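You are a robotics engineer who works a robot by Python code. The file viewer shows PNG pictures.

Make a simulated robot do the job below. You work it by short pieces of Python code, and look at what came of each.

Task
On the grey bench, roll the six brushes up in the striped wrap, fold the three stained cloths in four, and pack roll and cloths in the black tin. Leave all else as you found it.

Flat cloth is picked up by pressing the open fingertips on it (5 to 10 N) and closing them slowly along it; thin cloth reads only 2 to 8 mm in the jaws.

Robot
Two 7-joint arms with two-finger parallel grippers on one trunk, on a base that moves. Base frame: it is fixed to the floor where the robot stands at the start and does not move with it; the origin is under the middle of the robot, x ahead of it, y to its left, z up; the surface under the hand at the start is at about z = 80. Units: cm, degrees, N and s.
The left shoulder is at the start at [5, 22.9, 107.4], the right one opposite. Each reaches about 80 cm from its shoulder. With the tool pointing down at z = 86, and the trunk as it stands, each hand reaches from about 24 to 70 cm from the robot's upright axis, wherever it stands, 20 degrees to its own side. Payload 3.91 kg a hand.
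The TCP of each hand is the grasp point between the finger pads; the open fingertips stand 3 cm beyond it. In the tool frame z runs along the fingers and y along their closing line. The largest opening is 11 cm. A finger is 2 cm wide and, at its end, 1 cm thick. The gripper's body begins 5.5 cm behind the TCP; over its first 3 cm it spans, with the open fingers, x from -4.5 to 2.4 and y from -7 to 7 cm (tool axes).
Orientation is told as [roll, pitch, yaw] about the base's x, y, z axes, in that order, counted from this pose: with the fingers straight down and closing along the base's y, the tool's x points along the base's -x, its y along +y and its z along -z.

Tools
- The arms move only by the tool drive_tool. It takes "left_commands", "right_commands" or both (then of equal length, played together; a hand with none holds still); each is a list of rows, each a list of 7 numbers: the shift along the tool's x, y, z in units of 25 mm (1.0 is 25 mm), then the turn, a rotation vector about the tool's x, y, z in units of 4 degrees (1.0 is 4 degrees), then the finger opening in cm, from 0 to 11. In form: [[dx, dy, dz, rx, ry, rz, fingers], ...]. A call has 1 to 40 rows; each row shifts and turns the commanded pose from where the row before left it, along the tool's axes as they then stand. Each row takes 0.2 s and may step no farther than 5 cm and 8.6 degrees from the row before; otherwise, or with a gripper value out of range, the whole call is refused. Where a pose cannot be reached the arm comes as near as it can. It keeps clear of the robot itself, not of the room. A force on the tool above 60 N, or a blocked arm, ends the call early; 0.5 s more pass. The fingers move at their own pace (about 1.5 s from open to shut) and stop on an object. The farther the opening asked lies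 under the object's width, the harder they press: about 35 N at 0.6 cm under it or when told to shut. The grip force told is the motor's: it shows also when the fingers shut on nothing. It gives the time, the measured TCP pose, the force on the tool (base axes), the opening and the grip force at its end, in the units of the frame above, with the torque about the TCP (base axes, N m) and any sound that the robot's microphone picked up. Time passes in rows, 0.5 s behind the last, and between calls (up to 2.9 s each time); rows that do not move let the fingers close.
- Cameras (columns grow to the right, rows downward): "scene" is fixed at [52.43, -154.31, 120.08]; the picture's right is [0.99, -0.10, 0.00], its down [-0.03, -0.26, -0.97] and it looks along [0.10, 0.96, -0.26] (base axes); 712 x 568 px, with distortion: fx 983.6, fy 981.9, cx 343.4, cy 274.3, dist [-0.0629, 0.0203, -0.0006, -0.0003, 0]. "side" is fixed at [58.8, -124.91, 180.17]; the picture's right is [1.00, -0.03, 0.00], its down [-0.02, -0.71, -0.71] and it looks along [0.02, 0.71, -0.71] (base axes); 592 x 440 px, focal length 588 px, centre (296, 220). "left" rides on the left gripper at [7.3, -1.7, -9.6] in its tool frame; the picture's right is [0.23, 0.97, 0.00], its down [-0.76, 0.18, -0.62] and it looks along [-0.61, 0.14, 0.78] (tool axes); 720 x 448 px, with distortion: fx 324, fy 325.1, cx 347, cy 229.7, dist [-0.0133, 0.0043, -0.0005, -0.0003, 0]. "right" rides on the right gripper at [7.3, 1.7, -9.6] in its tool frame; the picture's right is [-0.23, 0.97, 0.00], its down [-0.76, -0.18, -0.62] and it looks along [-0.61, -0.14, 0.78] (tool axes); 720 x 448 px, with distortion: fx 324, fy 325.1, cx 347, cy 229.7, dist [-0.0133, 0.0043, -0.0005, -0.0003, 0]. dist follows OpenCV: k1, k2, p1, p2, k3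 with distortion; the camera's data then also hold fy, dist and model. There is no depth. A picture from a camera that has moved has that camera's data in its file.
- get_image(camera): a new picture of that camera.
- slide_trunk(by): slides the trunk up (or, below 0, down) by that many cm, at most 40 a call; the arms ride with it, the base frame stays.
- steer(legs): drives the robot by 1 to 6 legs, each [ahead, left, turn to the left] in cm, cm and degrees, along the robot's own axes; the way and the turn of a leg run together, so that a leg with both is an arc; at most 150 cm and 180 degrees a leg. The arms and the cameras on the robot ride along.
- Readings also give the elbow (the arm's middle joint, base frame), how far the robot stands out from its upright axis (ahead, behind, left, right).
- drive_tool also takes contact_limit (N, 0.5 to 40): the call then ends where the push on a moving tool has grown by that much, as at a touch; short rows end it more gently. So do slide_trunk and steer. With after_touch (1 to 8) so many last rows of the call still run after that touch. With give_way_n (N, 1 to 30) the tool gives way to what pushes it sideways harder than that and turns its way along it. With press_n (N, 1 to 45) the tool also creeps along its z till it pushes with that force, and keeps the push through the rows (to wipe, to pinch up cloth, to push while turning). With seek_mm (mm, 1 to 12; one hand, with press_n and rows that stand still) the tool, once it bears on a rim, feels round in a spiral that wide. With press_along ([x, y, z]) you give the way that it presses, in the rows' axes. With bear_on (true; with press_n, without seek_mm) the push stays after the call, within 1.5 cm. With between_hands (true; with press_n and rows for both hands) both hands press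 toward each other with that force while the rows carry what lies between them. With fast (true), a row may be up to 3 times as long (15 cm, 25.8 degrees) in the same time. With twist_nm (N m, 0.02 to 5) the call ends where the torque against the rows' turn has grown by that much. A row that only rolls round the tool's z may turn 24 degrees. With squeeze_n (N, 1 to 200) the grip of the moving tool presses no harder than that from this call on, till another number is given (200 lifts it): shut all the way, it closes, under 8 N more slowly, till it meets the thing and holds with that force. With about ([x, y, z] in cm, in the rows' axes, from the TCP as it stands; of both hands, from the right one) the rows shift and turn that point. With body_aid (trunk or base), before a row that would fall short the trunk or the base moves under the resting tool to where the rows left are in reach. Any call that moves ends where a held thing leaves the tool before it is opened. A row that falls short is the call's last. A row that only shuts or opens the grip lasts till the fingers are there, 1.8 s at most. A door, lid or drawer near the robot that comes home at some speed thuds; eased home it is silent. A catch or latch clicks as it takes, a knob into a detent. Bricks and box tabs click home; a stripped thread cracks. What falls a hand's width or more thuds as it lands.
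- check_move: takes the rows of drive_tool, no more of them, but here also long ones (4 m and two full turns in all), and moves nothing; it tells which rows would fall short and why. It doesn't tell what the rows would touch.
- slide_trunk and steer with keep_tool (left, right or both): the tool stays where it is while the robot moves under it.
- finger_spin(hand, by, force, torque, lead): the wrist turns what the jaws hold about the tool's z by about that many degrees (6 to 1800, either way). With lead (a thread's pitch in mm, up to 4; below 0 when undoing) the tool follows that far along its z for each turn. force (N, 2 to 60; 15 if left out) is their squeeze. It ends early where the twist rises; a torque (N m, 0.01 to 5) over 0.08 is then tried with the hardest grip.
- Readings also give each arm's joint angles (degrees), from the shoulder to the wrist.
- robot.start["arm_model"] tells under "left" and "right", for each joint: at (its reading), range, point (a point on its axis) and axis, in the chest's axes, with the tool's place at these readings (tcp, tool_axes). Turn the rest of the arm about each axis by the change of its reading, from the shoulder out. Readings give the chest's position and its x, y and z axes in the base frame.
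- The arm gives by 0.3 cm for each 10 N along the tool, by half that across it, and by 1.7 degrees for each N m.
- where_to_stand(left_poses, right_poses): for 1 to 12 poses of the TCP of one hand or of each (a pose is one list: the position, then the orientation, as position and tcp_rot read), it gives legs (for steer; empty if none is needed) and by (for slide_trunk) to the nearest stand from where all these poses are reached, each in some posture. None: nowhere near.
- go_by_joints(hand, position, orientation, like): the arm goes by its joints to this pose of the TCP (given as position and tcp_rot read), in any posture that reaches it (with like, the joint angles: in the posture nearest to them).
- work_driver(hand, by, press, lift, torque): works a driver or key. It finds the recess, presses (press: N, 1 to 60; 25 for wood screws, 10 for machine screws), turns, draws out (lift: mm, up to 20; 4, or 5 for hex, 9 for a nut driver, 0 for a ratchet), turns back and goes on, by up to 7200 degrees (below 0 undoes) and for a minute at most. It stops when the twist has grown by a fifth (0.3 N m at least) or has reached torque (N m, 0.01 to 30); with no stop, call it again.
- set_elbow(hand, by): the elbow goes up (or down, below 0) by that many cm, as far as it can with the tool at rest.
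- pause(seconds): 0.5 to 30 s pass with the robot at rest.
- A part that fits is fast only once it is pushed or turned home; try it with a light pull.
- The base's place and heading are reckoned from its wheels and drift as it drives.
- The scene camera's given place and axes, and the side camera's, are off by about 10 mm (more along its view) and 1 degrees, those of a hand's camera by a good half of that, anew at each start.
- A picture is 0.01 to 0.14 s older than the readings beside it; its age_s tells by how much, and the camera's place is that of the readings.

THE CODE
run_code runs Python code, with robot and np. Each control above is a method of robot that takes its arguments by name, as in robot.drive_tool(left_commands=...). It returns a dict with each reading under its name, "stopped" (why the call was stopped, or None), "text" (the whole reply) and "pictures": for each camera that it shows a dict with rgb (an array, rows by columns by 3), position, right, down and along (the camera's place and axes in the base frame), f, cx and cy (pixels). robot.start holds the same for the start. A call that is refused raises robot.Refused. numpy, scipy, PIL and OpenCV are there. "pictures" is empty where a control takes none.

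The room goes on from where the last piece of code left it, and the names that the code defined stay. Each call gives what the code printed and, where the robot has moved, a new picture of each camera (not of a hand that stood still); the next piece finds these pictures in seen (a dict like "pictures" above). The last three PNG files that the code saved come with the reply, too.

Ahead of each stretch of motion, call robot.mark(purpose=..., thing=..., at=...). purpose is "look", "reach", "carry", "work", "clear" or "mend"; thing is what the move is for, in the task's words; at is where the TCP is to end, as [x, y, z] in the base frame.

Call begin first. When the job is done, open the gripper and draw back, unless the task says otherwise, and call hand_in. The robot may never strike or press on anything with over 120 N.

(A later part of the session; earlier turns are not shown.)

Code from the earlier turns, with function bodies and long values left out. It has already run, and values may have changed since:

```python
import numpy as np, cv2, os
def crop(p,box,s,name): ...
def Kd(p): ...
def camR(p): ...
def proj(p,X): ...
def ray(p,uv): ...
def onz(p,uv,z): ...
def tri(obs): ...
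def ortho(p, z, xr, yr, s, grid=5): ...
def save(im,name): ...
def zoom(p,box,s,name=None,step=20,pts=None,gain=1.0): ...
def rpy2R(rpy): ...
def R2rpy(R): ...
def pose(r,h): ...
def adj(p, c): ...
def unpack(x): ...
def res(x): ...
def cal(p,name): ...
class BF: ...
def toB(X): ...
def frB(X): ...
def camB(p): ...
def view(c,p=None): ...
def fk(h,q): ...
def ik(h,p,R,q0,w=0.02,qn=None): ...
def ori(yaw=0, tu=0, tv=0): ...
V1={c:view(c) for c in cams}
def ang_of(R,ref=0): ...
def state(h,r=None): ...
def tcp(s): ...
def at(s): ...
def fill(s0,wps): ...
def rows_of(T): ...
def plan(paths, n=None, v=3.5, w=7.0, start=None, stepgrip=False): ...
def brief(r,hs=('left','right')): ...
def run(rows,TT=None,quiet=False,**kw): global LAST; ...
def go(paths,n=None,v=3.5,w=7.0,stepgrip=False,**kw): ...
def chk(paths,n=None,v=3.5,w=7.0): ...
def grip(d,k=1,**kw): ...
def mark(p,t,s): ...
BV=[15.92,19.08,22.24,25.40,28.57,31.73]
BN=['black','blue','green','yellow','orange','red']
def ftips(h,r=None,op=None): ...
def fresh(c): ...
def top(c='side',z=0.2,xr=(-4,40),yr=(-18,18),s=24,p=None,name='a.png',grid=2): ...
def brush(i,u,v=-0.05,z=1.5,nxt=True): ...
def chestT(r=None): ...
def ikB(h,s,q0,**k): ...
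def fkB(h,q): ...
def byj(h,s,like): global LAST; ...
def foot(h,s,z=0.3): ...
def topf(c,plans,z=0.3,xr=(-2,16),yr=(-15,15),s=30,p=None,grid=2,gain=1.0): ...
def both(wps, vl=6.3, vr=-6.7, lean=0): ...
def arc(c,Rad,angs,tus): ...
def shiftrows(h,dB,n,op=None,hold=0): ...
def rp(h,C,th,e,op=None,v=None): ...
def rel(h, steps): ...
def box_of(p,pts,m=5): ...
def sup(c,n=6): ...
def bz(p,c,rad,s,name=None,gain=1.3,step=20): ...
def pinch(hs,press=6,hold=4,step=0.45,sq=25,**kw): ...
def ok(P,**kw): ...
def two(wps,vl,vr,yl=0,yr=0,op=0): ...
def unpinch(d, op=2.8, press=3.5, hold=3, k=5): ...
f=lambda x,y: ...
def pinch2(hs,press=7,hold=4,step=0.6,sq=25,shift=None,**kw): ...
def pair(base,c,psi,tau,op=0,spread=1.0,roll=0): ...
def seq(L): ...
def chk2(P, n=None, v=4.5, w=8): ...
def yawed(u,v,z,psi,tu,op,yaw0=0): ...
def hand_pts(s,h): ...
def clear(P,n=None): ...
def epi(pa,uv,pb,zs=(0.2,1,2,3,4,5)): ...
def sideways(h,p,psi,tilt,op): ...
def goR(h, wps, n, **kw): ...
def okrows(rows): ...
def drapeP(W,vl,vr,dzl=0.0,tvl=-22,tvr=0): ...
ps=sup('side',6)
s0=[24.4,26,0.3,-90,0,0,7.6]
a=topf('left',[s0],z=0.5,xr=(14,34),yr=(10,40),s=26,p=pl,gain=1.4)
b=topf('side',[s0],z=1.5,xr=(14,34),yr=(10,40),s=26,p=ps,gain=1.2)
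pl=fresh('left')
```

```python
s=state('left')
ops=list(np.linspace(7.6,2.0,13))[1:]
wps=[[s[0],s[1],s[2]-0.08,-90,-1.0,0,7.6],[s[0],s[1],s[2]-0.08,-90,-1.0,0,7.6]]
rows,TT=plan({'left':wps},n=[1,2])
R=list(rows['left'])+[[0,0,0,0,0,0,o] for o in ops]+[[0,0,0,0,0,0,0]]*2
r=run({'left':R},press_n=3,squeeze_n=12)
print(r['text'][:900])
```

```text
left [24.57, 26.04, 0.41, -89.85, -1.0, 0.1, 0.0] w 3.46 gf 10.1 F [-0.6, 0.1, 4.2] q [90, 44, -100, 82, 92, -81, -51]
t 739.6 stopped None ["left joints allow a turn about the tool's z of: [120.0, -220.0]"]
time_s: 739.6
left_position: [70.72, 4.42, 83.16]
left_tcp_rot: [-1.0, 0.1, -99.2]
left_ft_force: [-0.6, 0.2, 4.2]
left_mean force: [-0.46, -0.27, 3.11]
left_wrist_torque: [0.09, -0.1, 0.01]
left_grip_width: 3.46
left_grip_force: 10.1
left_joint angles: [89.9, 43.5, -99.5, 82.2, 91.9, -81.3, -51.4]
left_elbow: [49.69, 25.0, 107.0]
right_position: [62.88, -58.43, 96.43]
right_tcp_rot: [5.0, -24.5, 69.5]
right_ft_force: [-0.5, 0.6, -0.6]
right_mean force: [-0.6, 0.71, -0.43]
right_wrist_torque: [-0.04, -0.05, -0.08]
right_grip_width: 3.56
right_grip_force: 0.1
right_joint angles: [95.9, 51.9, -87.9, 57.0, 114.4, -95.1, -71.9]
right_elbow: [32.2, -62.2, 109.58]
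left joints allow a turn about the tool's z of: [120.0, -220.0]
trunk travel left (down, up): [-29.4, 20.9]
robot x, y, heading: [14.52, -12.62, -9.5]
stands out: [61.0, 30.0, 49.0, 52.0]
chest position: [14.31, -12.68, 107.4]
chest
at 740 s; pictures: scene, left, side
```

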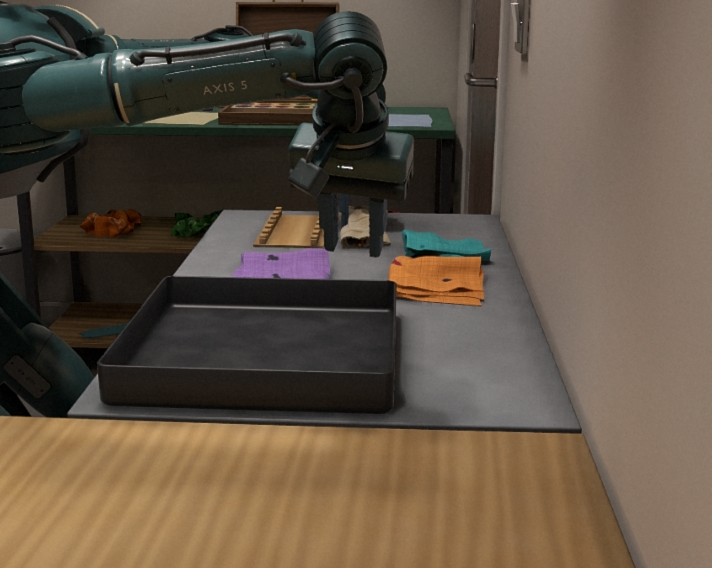

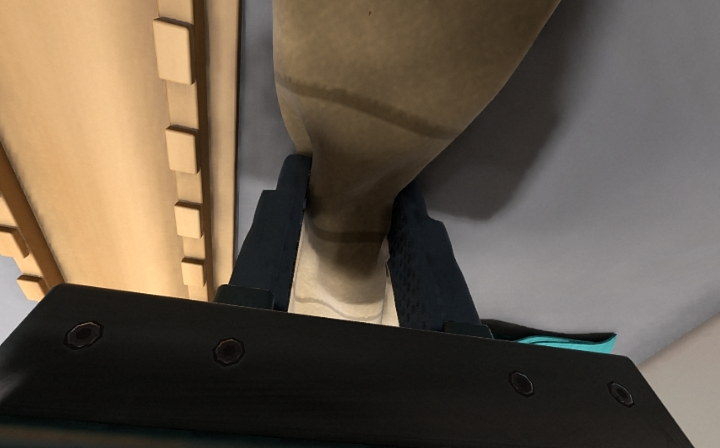

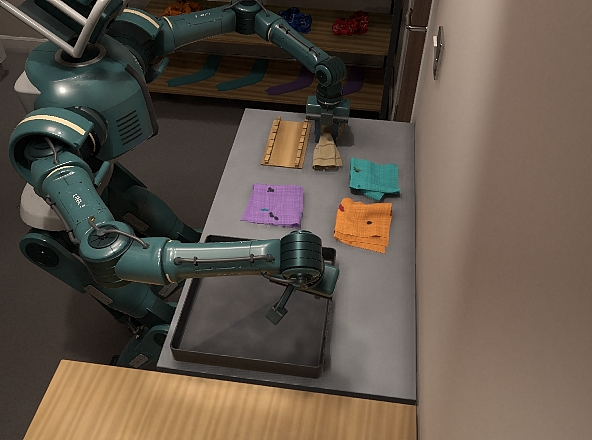

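```python
pl=fresh('left'); ps=sup('side',6); pc=sup('scene',6)
save(zoom(pl,(240,0,560,330),3,None,gain=1.8),'b.png')
save(bz(ps,np.array([24,24,1.]),15,900),'c.png')
save(bz(pc,np.array([24,14,1.]),9,900,gain=1.6),'a.png')
print(pause_ if 'pause_' in globals() else '')
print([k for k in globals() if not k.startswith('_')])
```

```text
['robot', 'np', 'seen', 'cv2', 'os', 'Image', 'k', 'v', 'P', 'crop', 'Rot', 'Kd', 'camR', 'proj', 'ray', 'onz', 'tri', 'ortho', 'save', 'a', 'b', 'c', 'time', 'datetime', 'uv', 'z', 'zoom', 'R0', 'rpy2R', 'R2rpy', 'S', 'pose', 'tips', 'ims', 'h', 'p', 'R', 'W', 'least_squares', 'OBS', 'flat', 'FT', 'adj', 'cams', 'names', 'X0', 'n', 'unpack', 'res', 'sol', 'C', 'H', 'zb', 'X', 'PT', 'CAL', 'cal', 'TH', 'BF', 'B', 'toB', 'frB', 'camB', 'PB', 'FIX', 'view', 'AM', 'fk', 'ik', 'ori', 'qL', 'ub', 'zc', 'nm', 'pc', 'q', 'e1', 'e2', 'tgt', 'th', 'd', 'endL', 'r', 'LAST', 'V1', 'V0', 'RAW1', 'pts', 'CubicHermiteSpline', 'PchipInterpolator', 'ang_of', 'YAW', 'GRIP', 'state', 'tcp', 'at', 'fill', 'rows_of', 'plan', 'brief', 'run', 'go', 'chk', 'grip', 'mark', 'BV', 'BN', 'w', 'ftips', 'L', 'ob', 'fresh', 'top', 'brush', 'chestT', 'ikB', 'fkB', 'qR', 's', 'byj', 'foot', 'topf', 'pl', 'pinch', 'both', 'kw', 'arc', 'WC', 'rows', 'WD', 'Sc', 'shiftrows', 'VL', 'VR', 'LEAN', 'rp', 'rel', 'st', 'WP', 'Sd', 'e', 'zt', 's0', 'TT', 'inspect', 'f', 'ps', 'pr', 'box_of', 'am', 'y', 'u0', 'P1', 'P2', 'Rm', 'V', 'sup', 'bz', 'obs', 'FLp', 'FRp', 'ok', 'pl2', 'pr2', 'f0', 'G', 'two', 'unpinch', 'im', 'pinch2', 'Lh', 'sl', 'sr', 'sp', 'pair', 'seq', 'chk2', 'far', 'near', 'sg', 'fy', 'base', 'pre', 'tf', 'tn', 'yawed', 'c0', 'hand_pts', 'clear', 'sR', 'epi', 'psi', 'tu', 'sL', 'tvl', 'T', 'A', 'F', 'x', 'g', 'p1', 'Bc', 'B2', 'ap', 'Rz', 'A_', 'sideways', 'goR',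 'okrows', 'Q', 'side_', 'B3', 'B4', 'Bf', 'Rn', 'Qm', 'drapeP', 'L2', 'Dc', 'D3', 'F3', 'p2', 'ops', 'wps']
at 741 s; pictures: b.png, c.png, a.png
```

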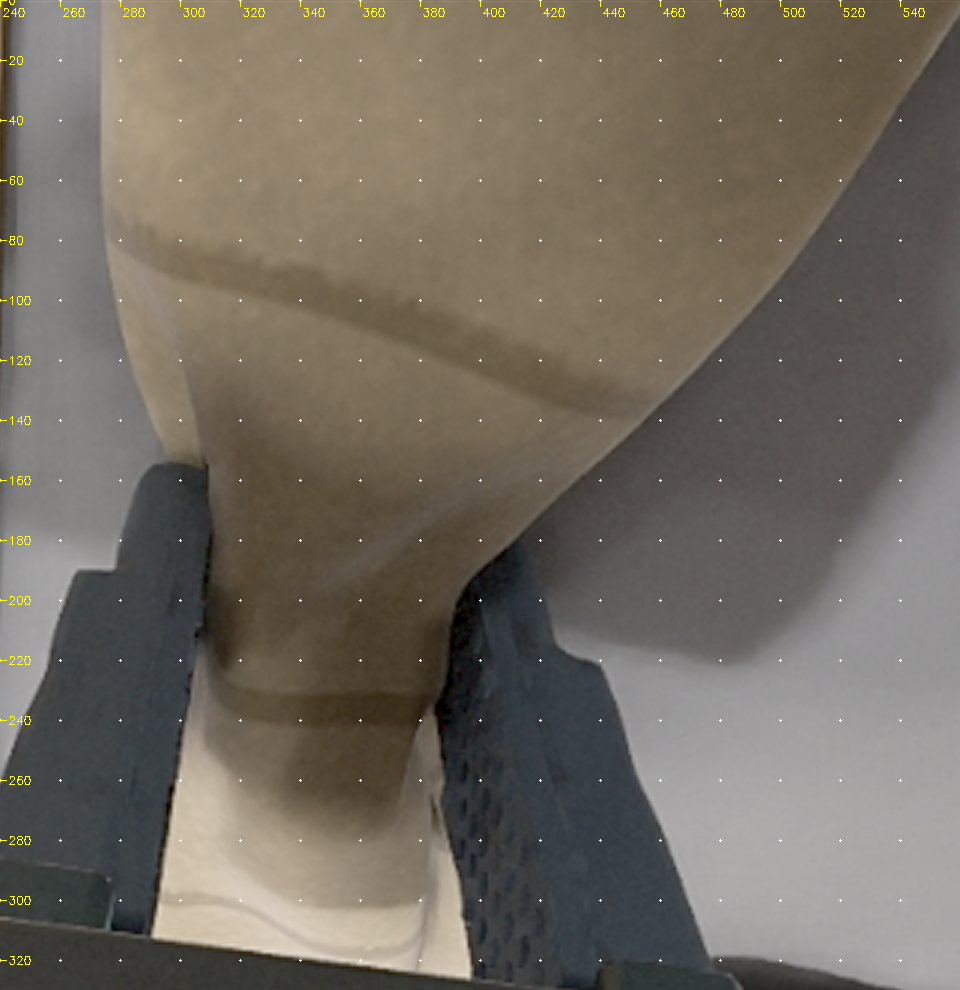

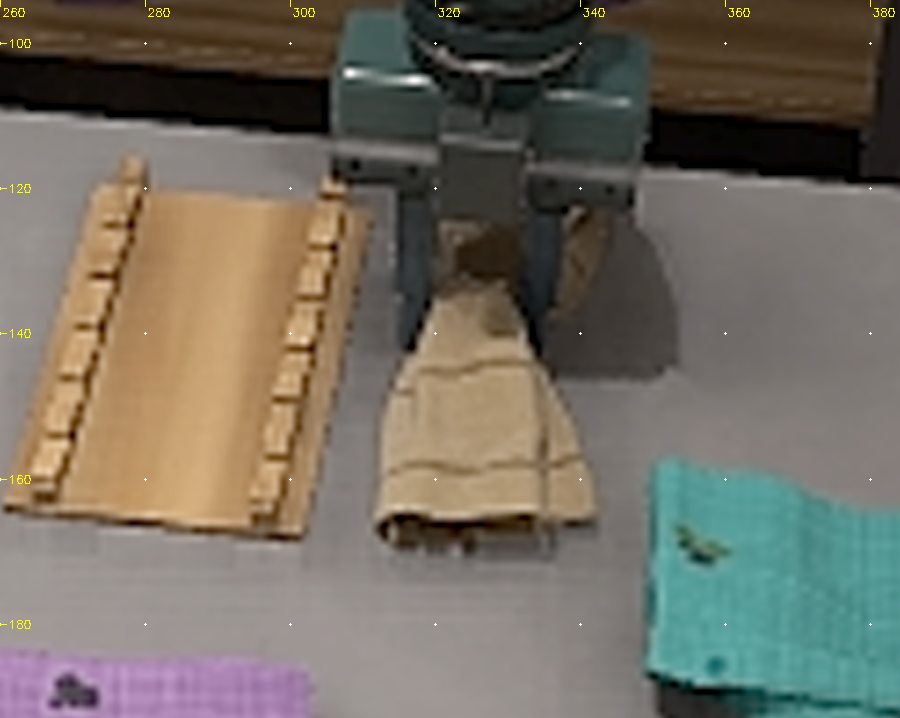

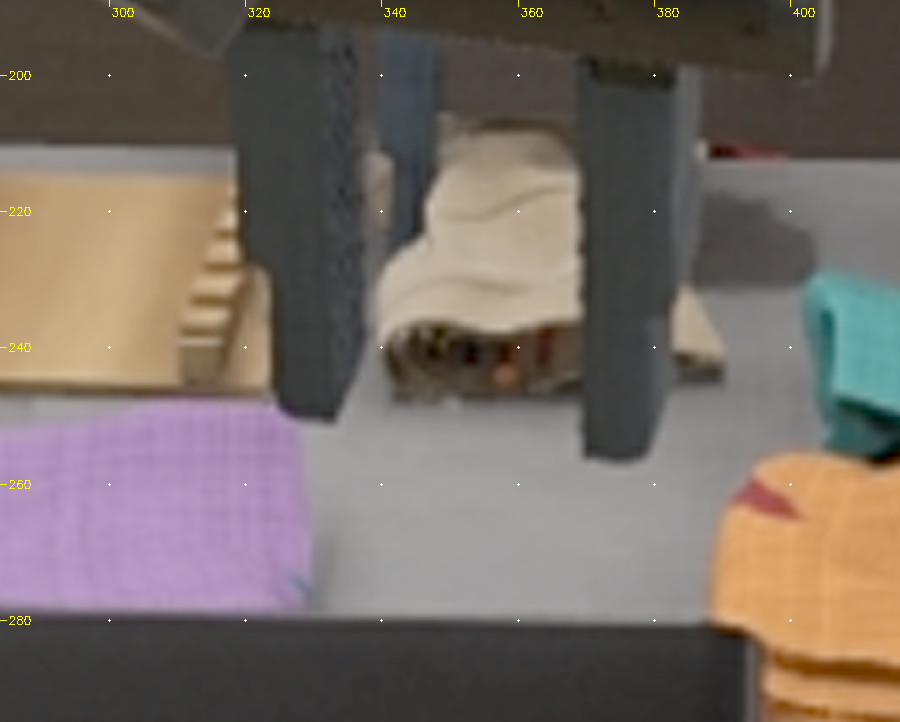

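```python
print(BV,BN)
print(sorted([(f,int(os.path.getmtime(f))) for f in os.listdir('.') if f.endswith('png')],key=lambda x:x[1])[:40])
def desc(o):
    if isinstance(o,dict):
        if 'rgb' in o: return 'PIC '+str(np.round(o['position'],1))
        return {k:desc(v) for k,v in o.items() if isinstance(v,dict)}
    return None
for k in ('V0','V1','RAW1','PB','pl2','pr2','pr','p1','p2','FLp','FRp'):
    print(k,desc(globals()[k]))
```

```text
[15.92, 19.08, 22.24, 25.4, 28.57, 31.73] ['black', 'blue', 'green', 'yellow', 'orange', 'red']
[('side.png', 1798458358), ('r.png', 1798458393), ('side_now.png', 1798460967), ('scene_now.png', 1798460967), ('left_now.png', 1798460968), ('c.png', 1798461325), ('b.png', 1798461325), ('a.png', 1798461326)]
V0 {'scene': 'PIC [  32.1 -132.6   40.9]', 'side': 'PIC [  33.9 -102.9  100.3]', 'left': 'PIC [-10.8  33.   29.6]', 'right': 'PIC [-0.9 -2.9 30.7]'}
V1 {'scene': 'PIC [  32.1 -132.6   40.9]', 'side': 'PIC [  33.9 -102.9  100.3]', 'left': 'PIC [ 8.6 17.1 29.6]', 'right': 'PIC [ 12.6 -19.9  30.7]'}
RAW1 {'scene': 'PIC [  52.4 -154.3  120.1]', 'right': 'PIC [ 52.4 -39.1 109.9]', 'left': 'PIC [ 53.4  -1.9 110.1]', 'side': 'PIC [  58.8 -124.9  180.2]'}
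PB {}
pl2 PIC [ 6.2  1.4 14.1]
pr2 PIC [18.1  1.7 50.7]
pr PIC [15.4  8.2 21.6]
p1 PIC [13.8  2.1 12.7]
p2 PIC [18.1  1.7 50.7]
FLp None
FRp None
at 741 s; pictures: none, as the robot has not moved
```

```python
save(top(p=V1['left'],z=2.4,xr=(0,28),yr=(12,36),s=36,name=None),'a.png')
```

```text
at 741 s; pictures: a.png
```

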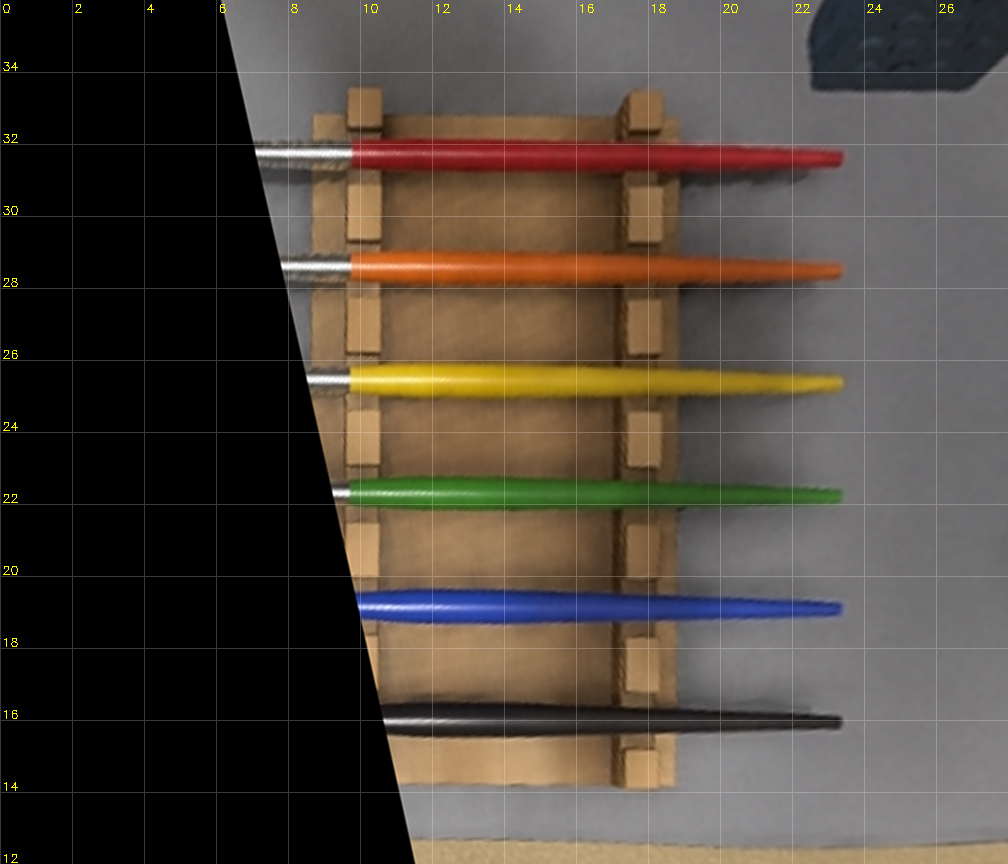

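```python
for sq in (20,30):
    r=grip({'left':0},k=3,squeeze_n=sq)
    if r['left_grip_width']<2.6: break
```

```text
left [24.56, 26.01, 0.44, -89.74, -1.2, 0.29, 0.0] w 3.19 gf 19.8 F [-1.3, -0.1, 4.4] q [90, 43, -100, 82, 92, -82, -51]
t 741.7 stopped None ["left joints allow a turn about the tool's z of: [120.0, -220.0]"]
left [24.58, 26.0, 0.45, -89.74, -1.1, 0.3, 0.0] w 3.16 gf 26.5 F [-1.0, -0.1, 4.4] q [90, 43, -100, 82, 92, -82, -51]
t 742.4 stopped None ["left joints allow a turn about the tool's z of: [120.0, -220.0]"]
at 742 s; pictures: scene, side
```

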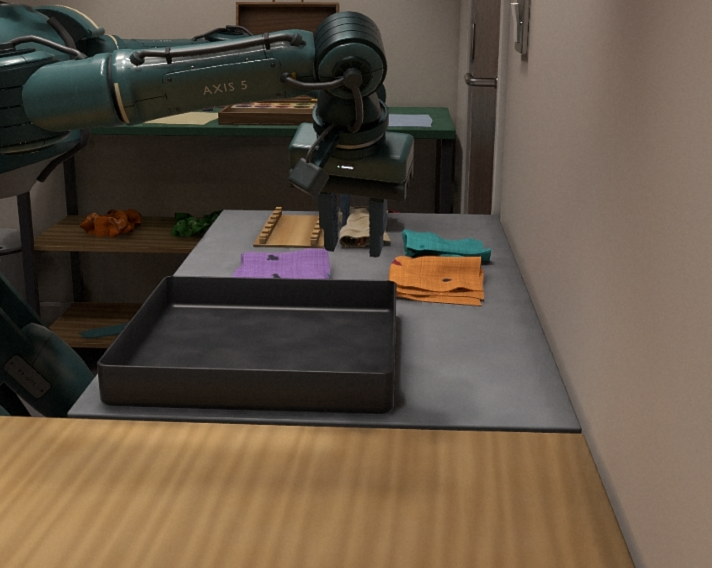

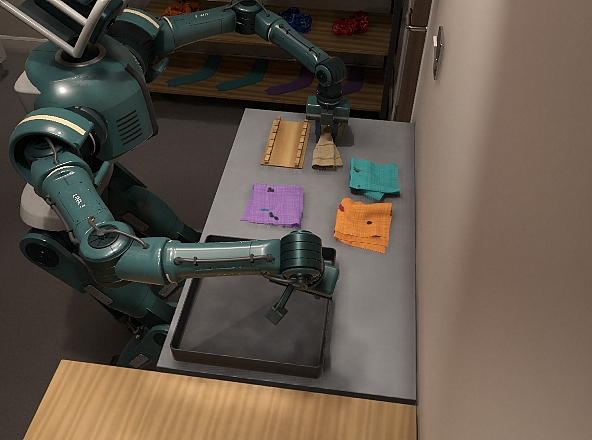

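```python
pl=fresh('left'); ps=sup('side',6); pc=sup('scene',6)
save(zoom(pl,(240,0,560,330),3,None,gain=1.8),'b.png')
save(bz(ps,np.array([24,24,1.]),15,900),'c.png')
save(bz(pc,np.array([24,14,1.]),9,900,gain=1.6),'a.png')
```

```text
at 747 s; pictures: b.png, c.png, a.png
```

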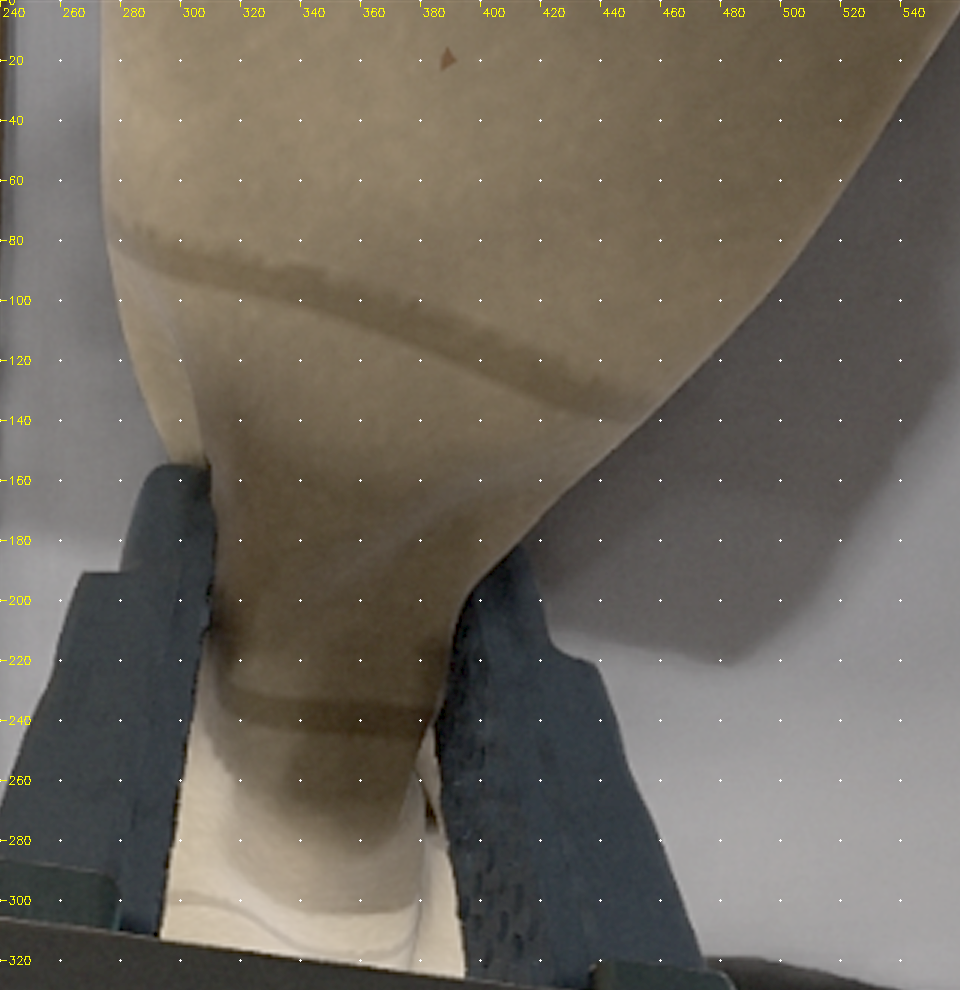

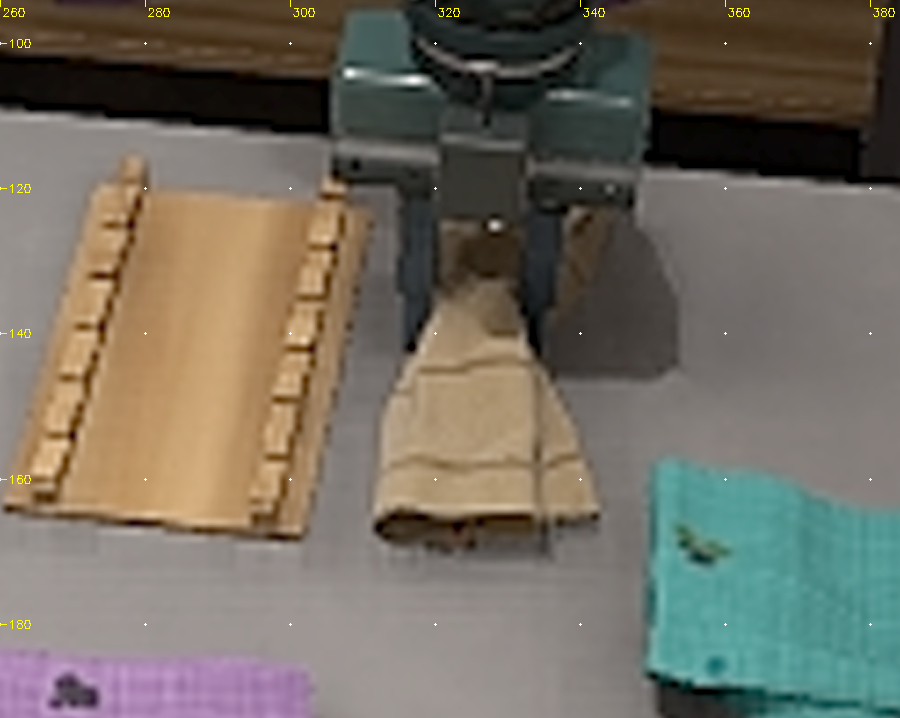

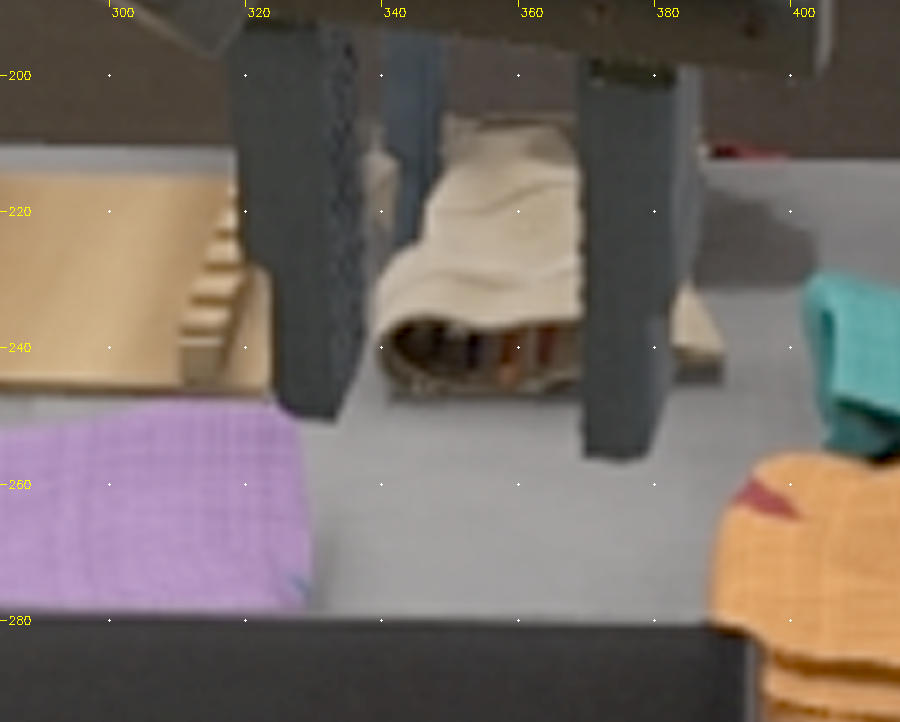

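```python
mark('carry','striped wrap with the brushes',[24.6,26,0.75,-90,0,0,0])
r=run({'left':rel('left',[((0,0,0.2),0),((0,0,0.2),0)]+[((0,0,0),0)]*6)},squeeze_n=20)
for i in range(3):
    r=robot.pause(seconds=1.5); print(r['left_grip_width'],r['left_grip_force'],r['left_ft_force'])
LAST=r
```

```text
left [24.53, 25.99, 0.65, -89.75, -1.2, 0.19, 0.0] w 3.16 gf 21.3 F [-0.9, -0.6, 0.1] q [90, 43, -99, 82, 92, -82, -51]
t 748.7 stopped None ["left joints allow a turn about the tool's z of: [120.0, -220.0]"]
3.16 21.6 [-1.0, -0.3, 0.1]
3.16 21.4 [-0.9, -0.2, 0.3]
3.16 21.4 [-0.9, -0.4, 0.1]
at 753 s; pictures: scene, side
```

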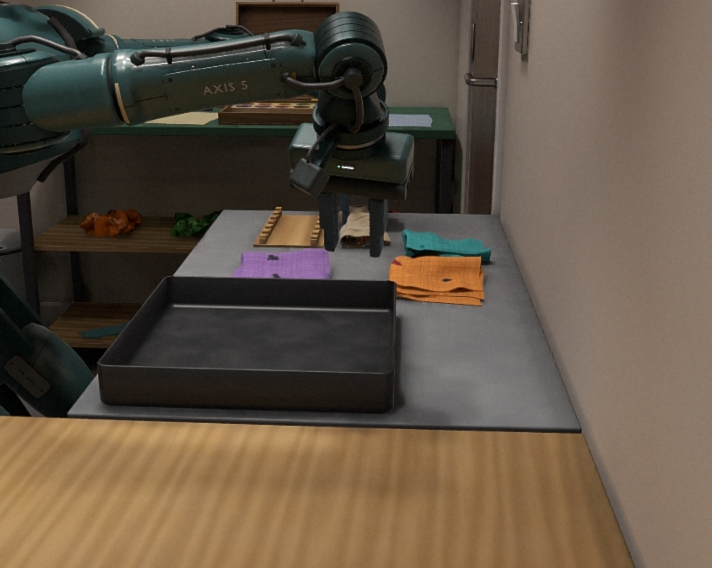

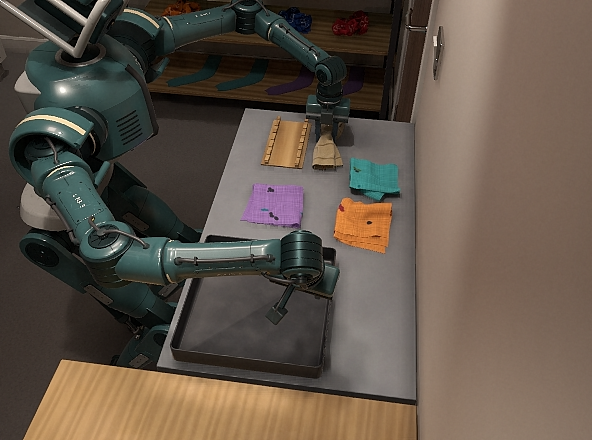

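```python
mark('work','striped wrap with the brushes',[24.6,26,0.35,-90,0,0,0])
r=run({'left':rel('left',[((0,0,0),3.8),((0,0,0.05),3.8),((0,0,0),3.8)])},squeeze_n=8)
r=grip({'left':0},k=2,squeeze_n=9)
r=run({'left':rel('left',[((0,0,-0.2),0),((0,0,-0.2),0),((0,0,-0.1),0)]+[((0,0,0),0)]*3)},squeeze_n=9)
r=grip({'left':0},k=3,squeeze_n=18)
```

```text
left [24.54, 25.98, 0.65, -89.75, -1.2, 0.19, 3.8] w 3.78 gf 0.7 F [-0.7, -0.5, -0.3] q [90, 43, -99, 82, 92, -82, -51]
t 754.5 stopped None ["left joints allow a turn about the tool's z of: [120.0, -220.0]"]
left [24.54, 25.97, 0.73, -89.75, -1.0, 0.2, 0.0] w 2.83 gf 6.3 F [-0.9, -0.5, 1.7] q [90, 44, -99, 82, 92, -82, -51]
t 755.7 stopped None ["left joints allow a turn about the tool's z of: [120.0, -220.0]"]
left [24.57, 25.99, 0.56, -89.65, -0.9, 0.19, 0.0] w 2.89 gf 7.8 F [-1.5, -0.1, 6.8] q [90, 44, -99, 82, 92, -82, -51]
t 757.0 stopped None ["left joints allow a turn about the tool's z of: [120.0, -220.0]"]
left [24.6, 26.0, 0.55, -89.95, -1.1, -0.0, 0.0] w 2.46 gf 12.5 F [0.0, -0.1, 6.6] q [90, 44, -99, 82, 92, -82, -52]
t 758.1 stopped None ["left joints allow a turn about the tool's z of: [120.0, -220.0]"]
at 758 s; pictures: scene, left, side
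```

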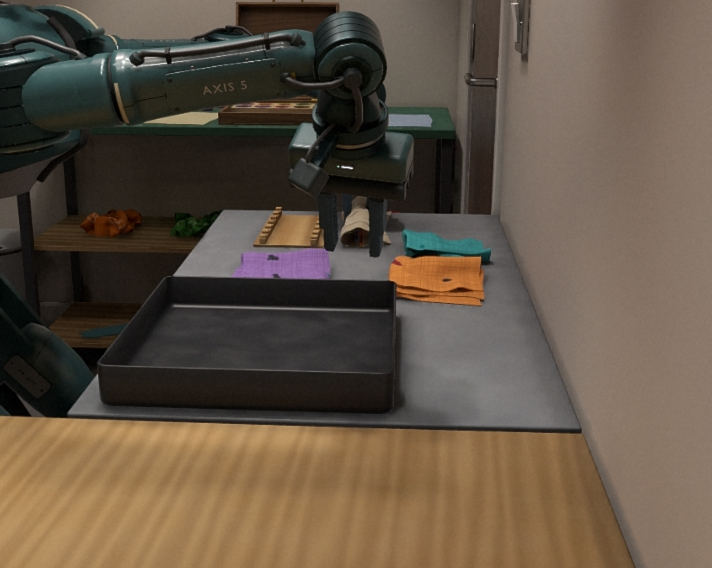

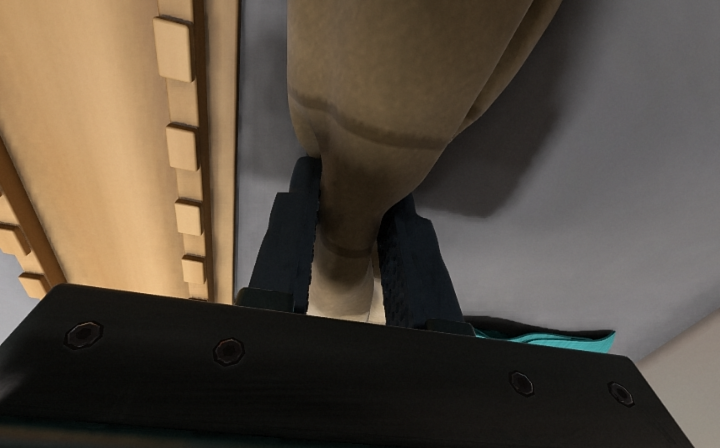

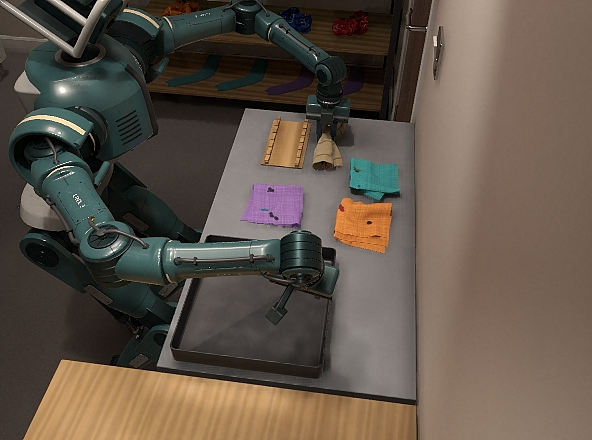

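```python
r=robot.pause(seconds=0.5); print(r['left_grip_width'],r['left_grip_force'],r['left_ft_force']); LAST=r
pl=fresh('left'); ps=sup('side',6); pc=sup('scene',6)
save(zoom(pl,(240,0,560,330),3,None,gain=1.8),'b.png')
save(bz(ps,np.array([24,24,1.]),15,900),'c.png')
save(bz(pc,np.array([24,14,1.]),9,900,gain=1.6),'a.png')
```

```text
2.05 15.7 [0.3, -0.4, 5.6]
at 759 s; pictures: scene, side, b.png, c.png, a.png
```

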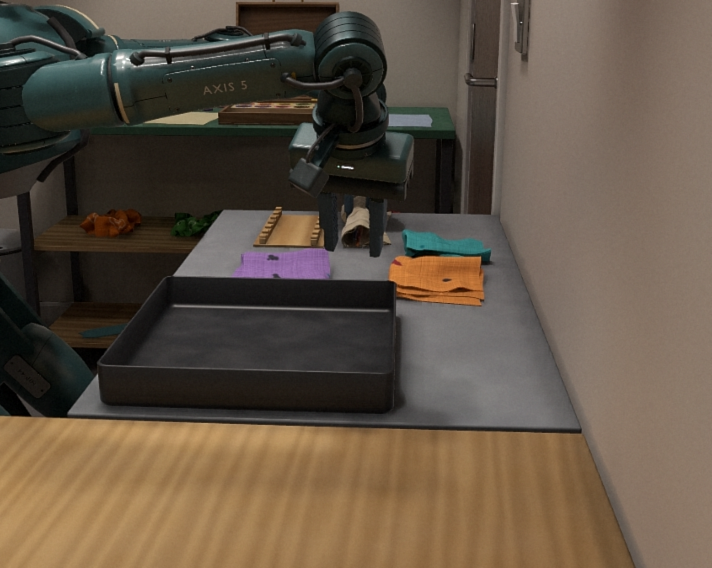

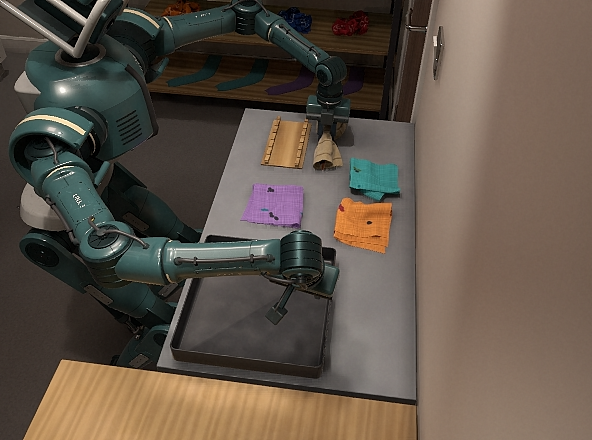

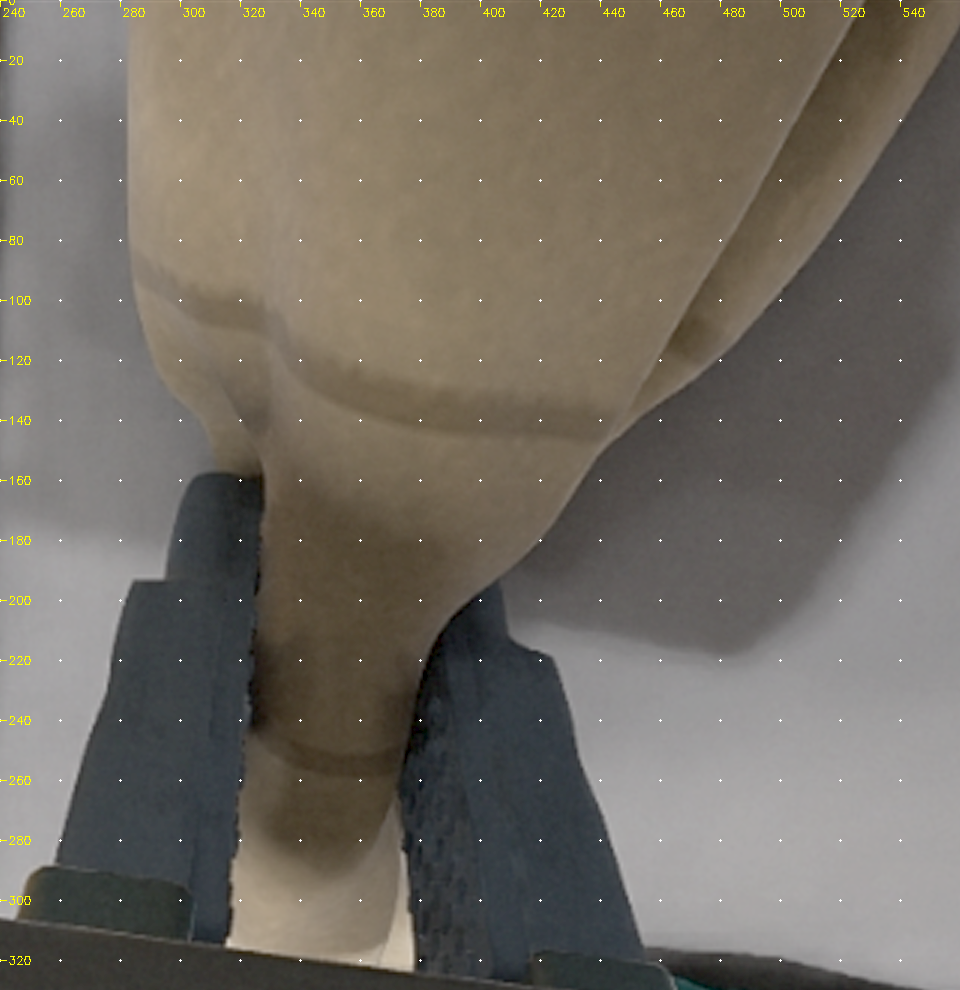

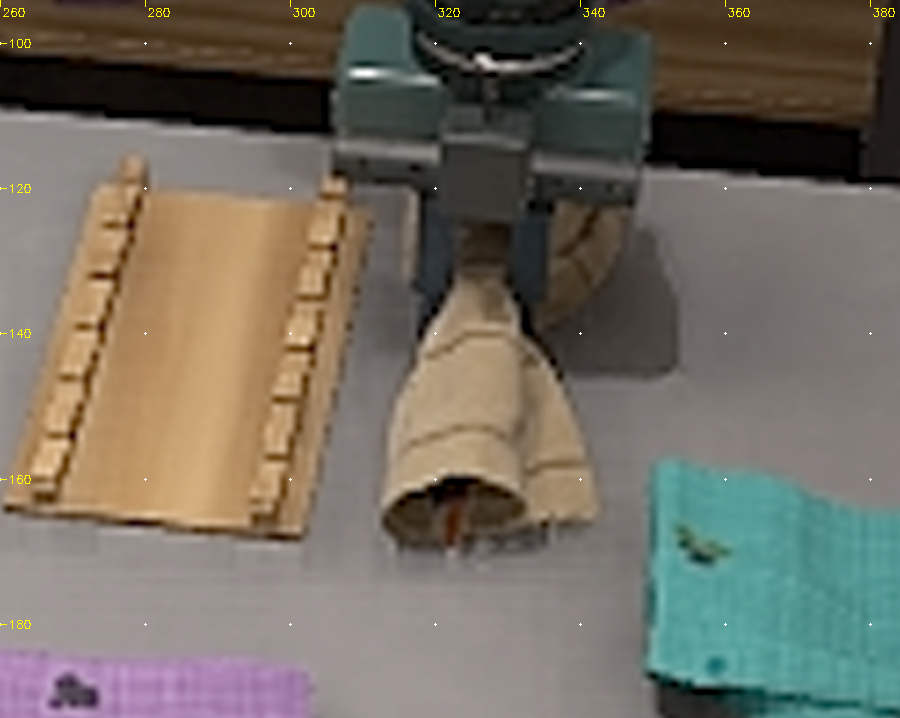

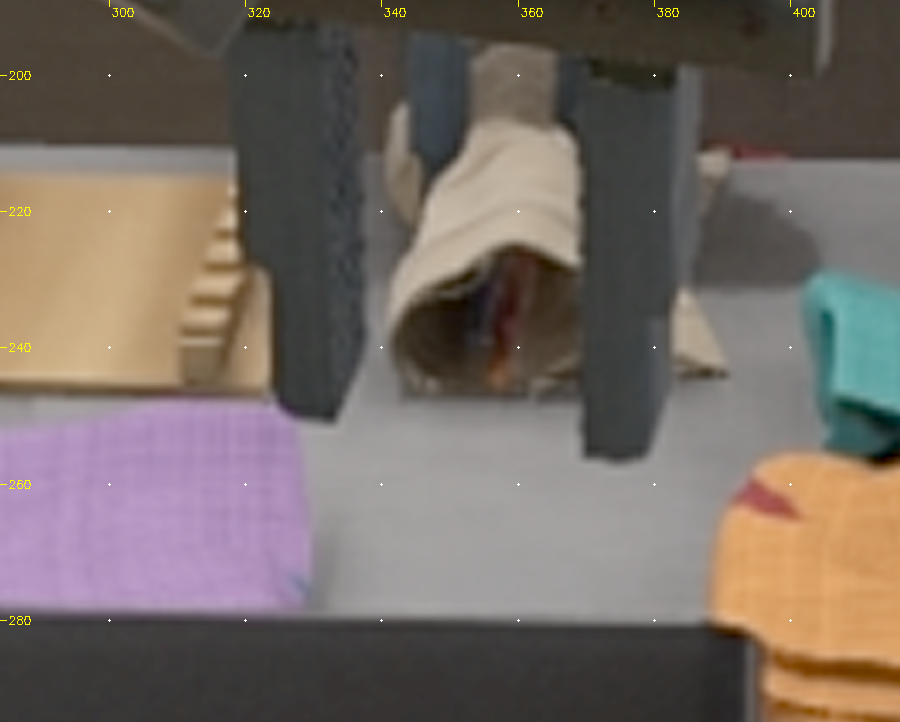

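```python
mark('carry','roll of brushes',[15.7,-20,1,0,0,-10,0])
r=go({'left':[[24.6,25.9,1.4,-90,-0.5,0,0],[24.5,25.3,4.5,-89,0,0,0]]},n=[4,6],squeeze_n=13)
pl=fresh('left'); ps=sup('side',6); pc=sup('scene',6)
save(bz(ps,np.array([24,24,4.]),15,900),'c.png')
save(bz(pc,np.array([24,14,4.]),10,900,gain=1.6),'a.png')
```

```text
left [24.39, 25.31, 4.2, -89.15, -0.0, 0.3, 0.0] w 2.05 gf 13.9 F [-0.8, -0.3, -0.9] q [93, 44, -97, 85, 92, -85, -49]
t 761.4 stopped None ["left joints allow a turn about the tool's z of: [120.0, -220.0]"]
at 762 s; pictures: scene, left, side, c.png, a.png
```

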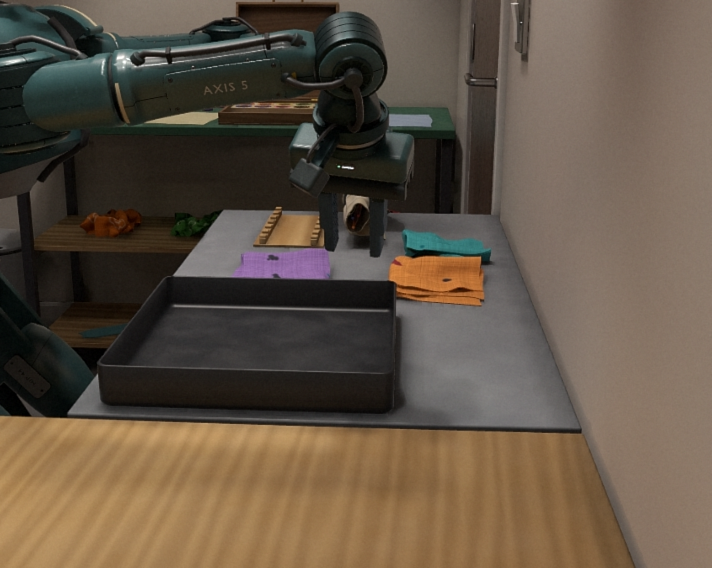

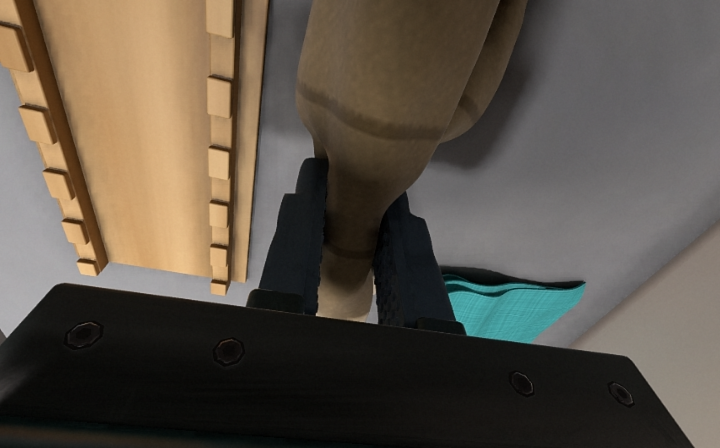

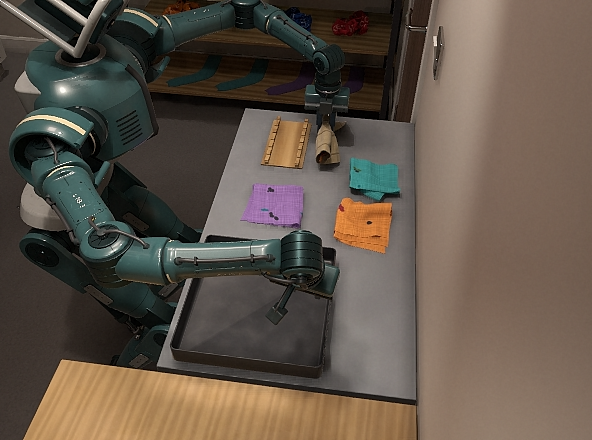

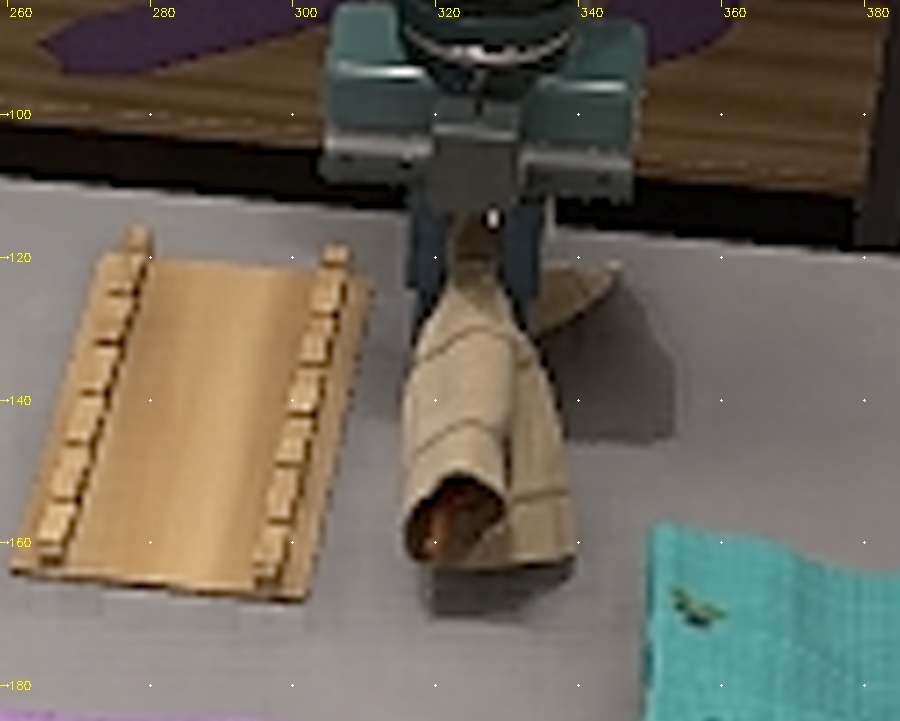

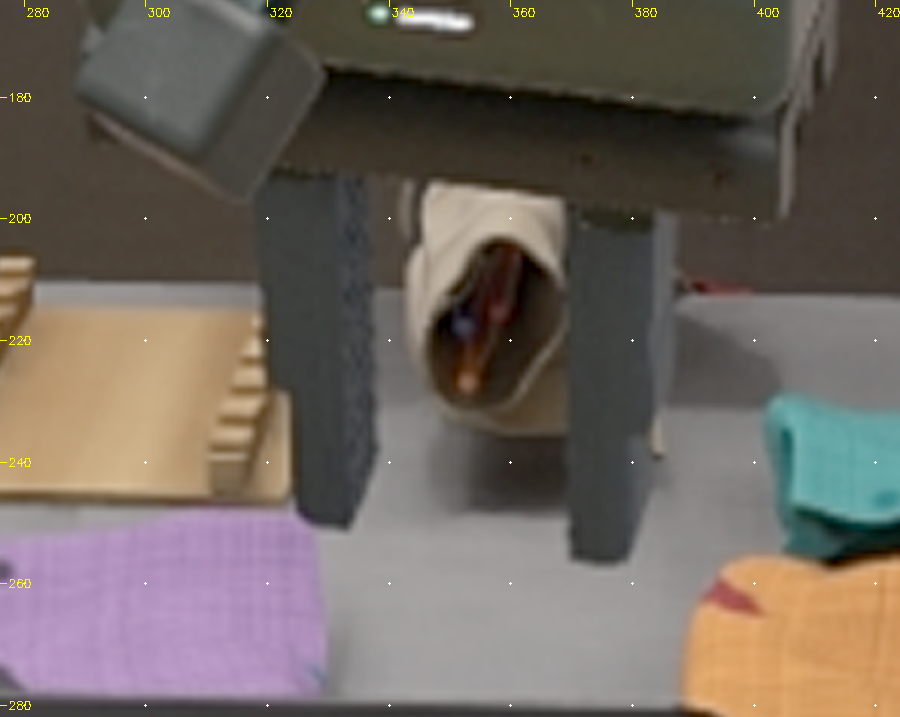

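```python
P={'left':[[23.6,20.5,8.2,-80,0,0,0],[18.8,-1,9.5,-32,0,-5,0],[15.6,-19.5,9.0,-2,0,-13,0],[15.5,-21.3,7.2,0,0,-14,0]]}
n=[5,10,9,4]
ok(P,n=n); clear(P,n)
chk2({'left':P['left']+[[15.5,-21.3,0.8,0,0,-14,0],[15.5,-22,0.8,0,0,-14,4]]})
r=go(P,n=n,squeeze_n=13)
pl=fresh('left'); ps=sup('side',6); pc=sup('scene',6)
save(bz(ps,np.array([16,-21,6.]),20,900),'c.png')
save(bz(pc,np.array([16,-21,6.]),18,1000,gain=1.6),'a.png')
```

```text
28 rows: every row is in reach
{'l:roll': np.float64(1.5), 'l:bench': np.float64(4.19)}
every row is in reach
left [15.52, -21.35, 7.19, 0.05, -0.19, -14.0, 0.0] w 2.0 gf 12.4 F [-0.6, -0.5, -0.8] q [94, -16, -94, 59, 101, -74, 74]
t 767.5 stopped None ["left joints allow a turn about the tool's z of: [240.0, -100.0]"]
at 769 s; pictures: scene, left, side, c.png, a.png
```

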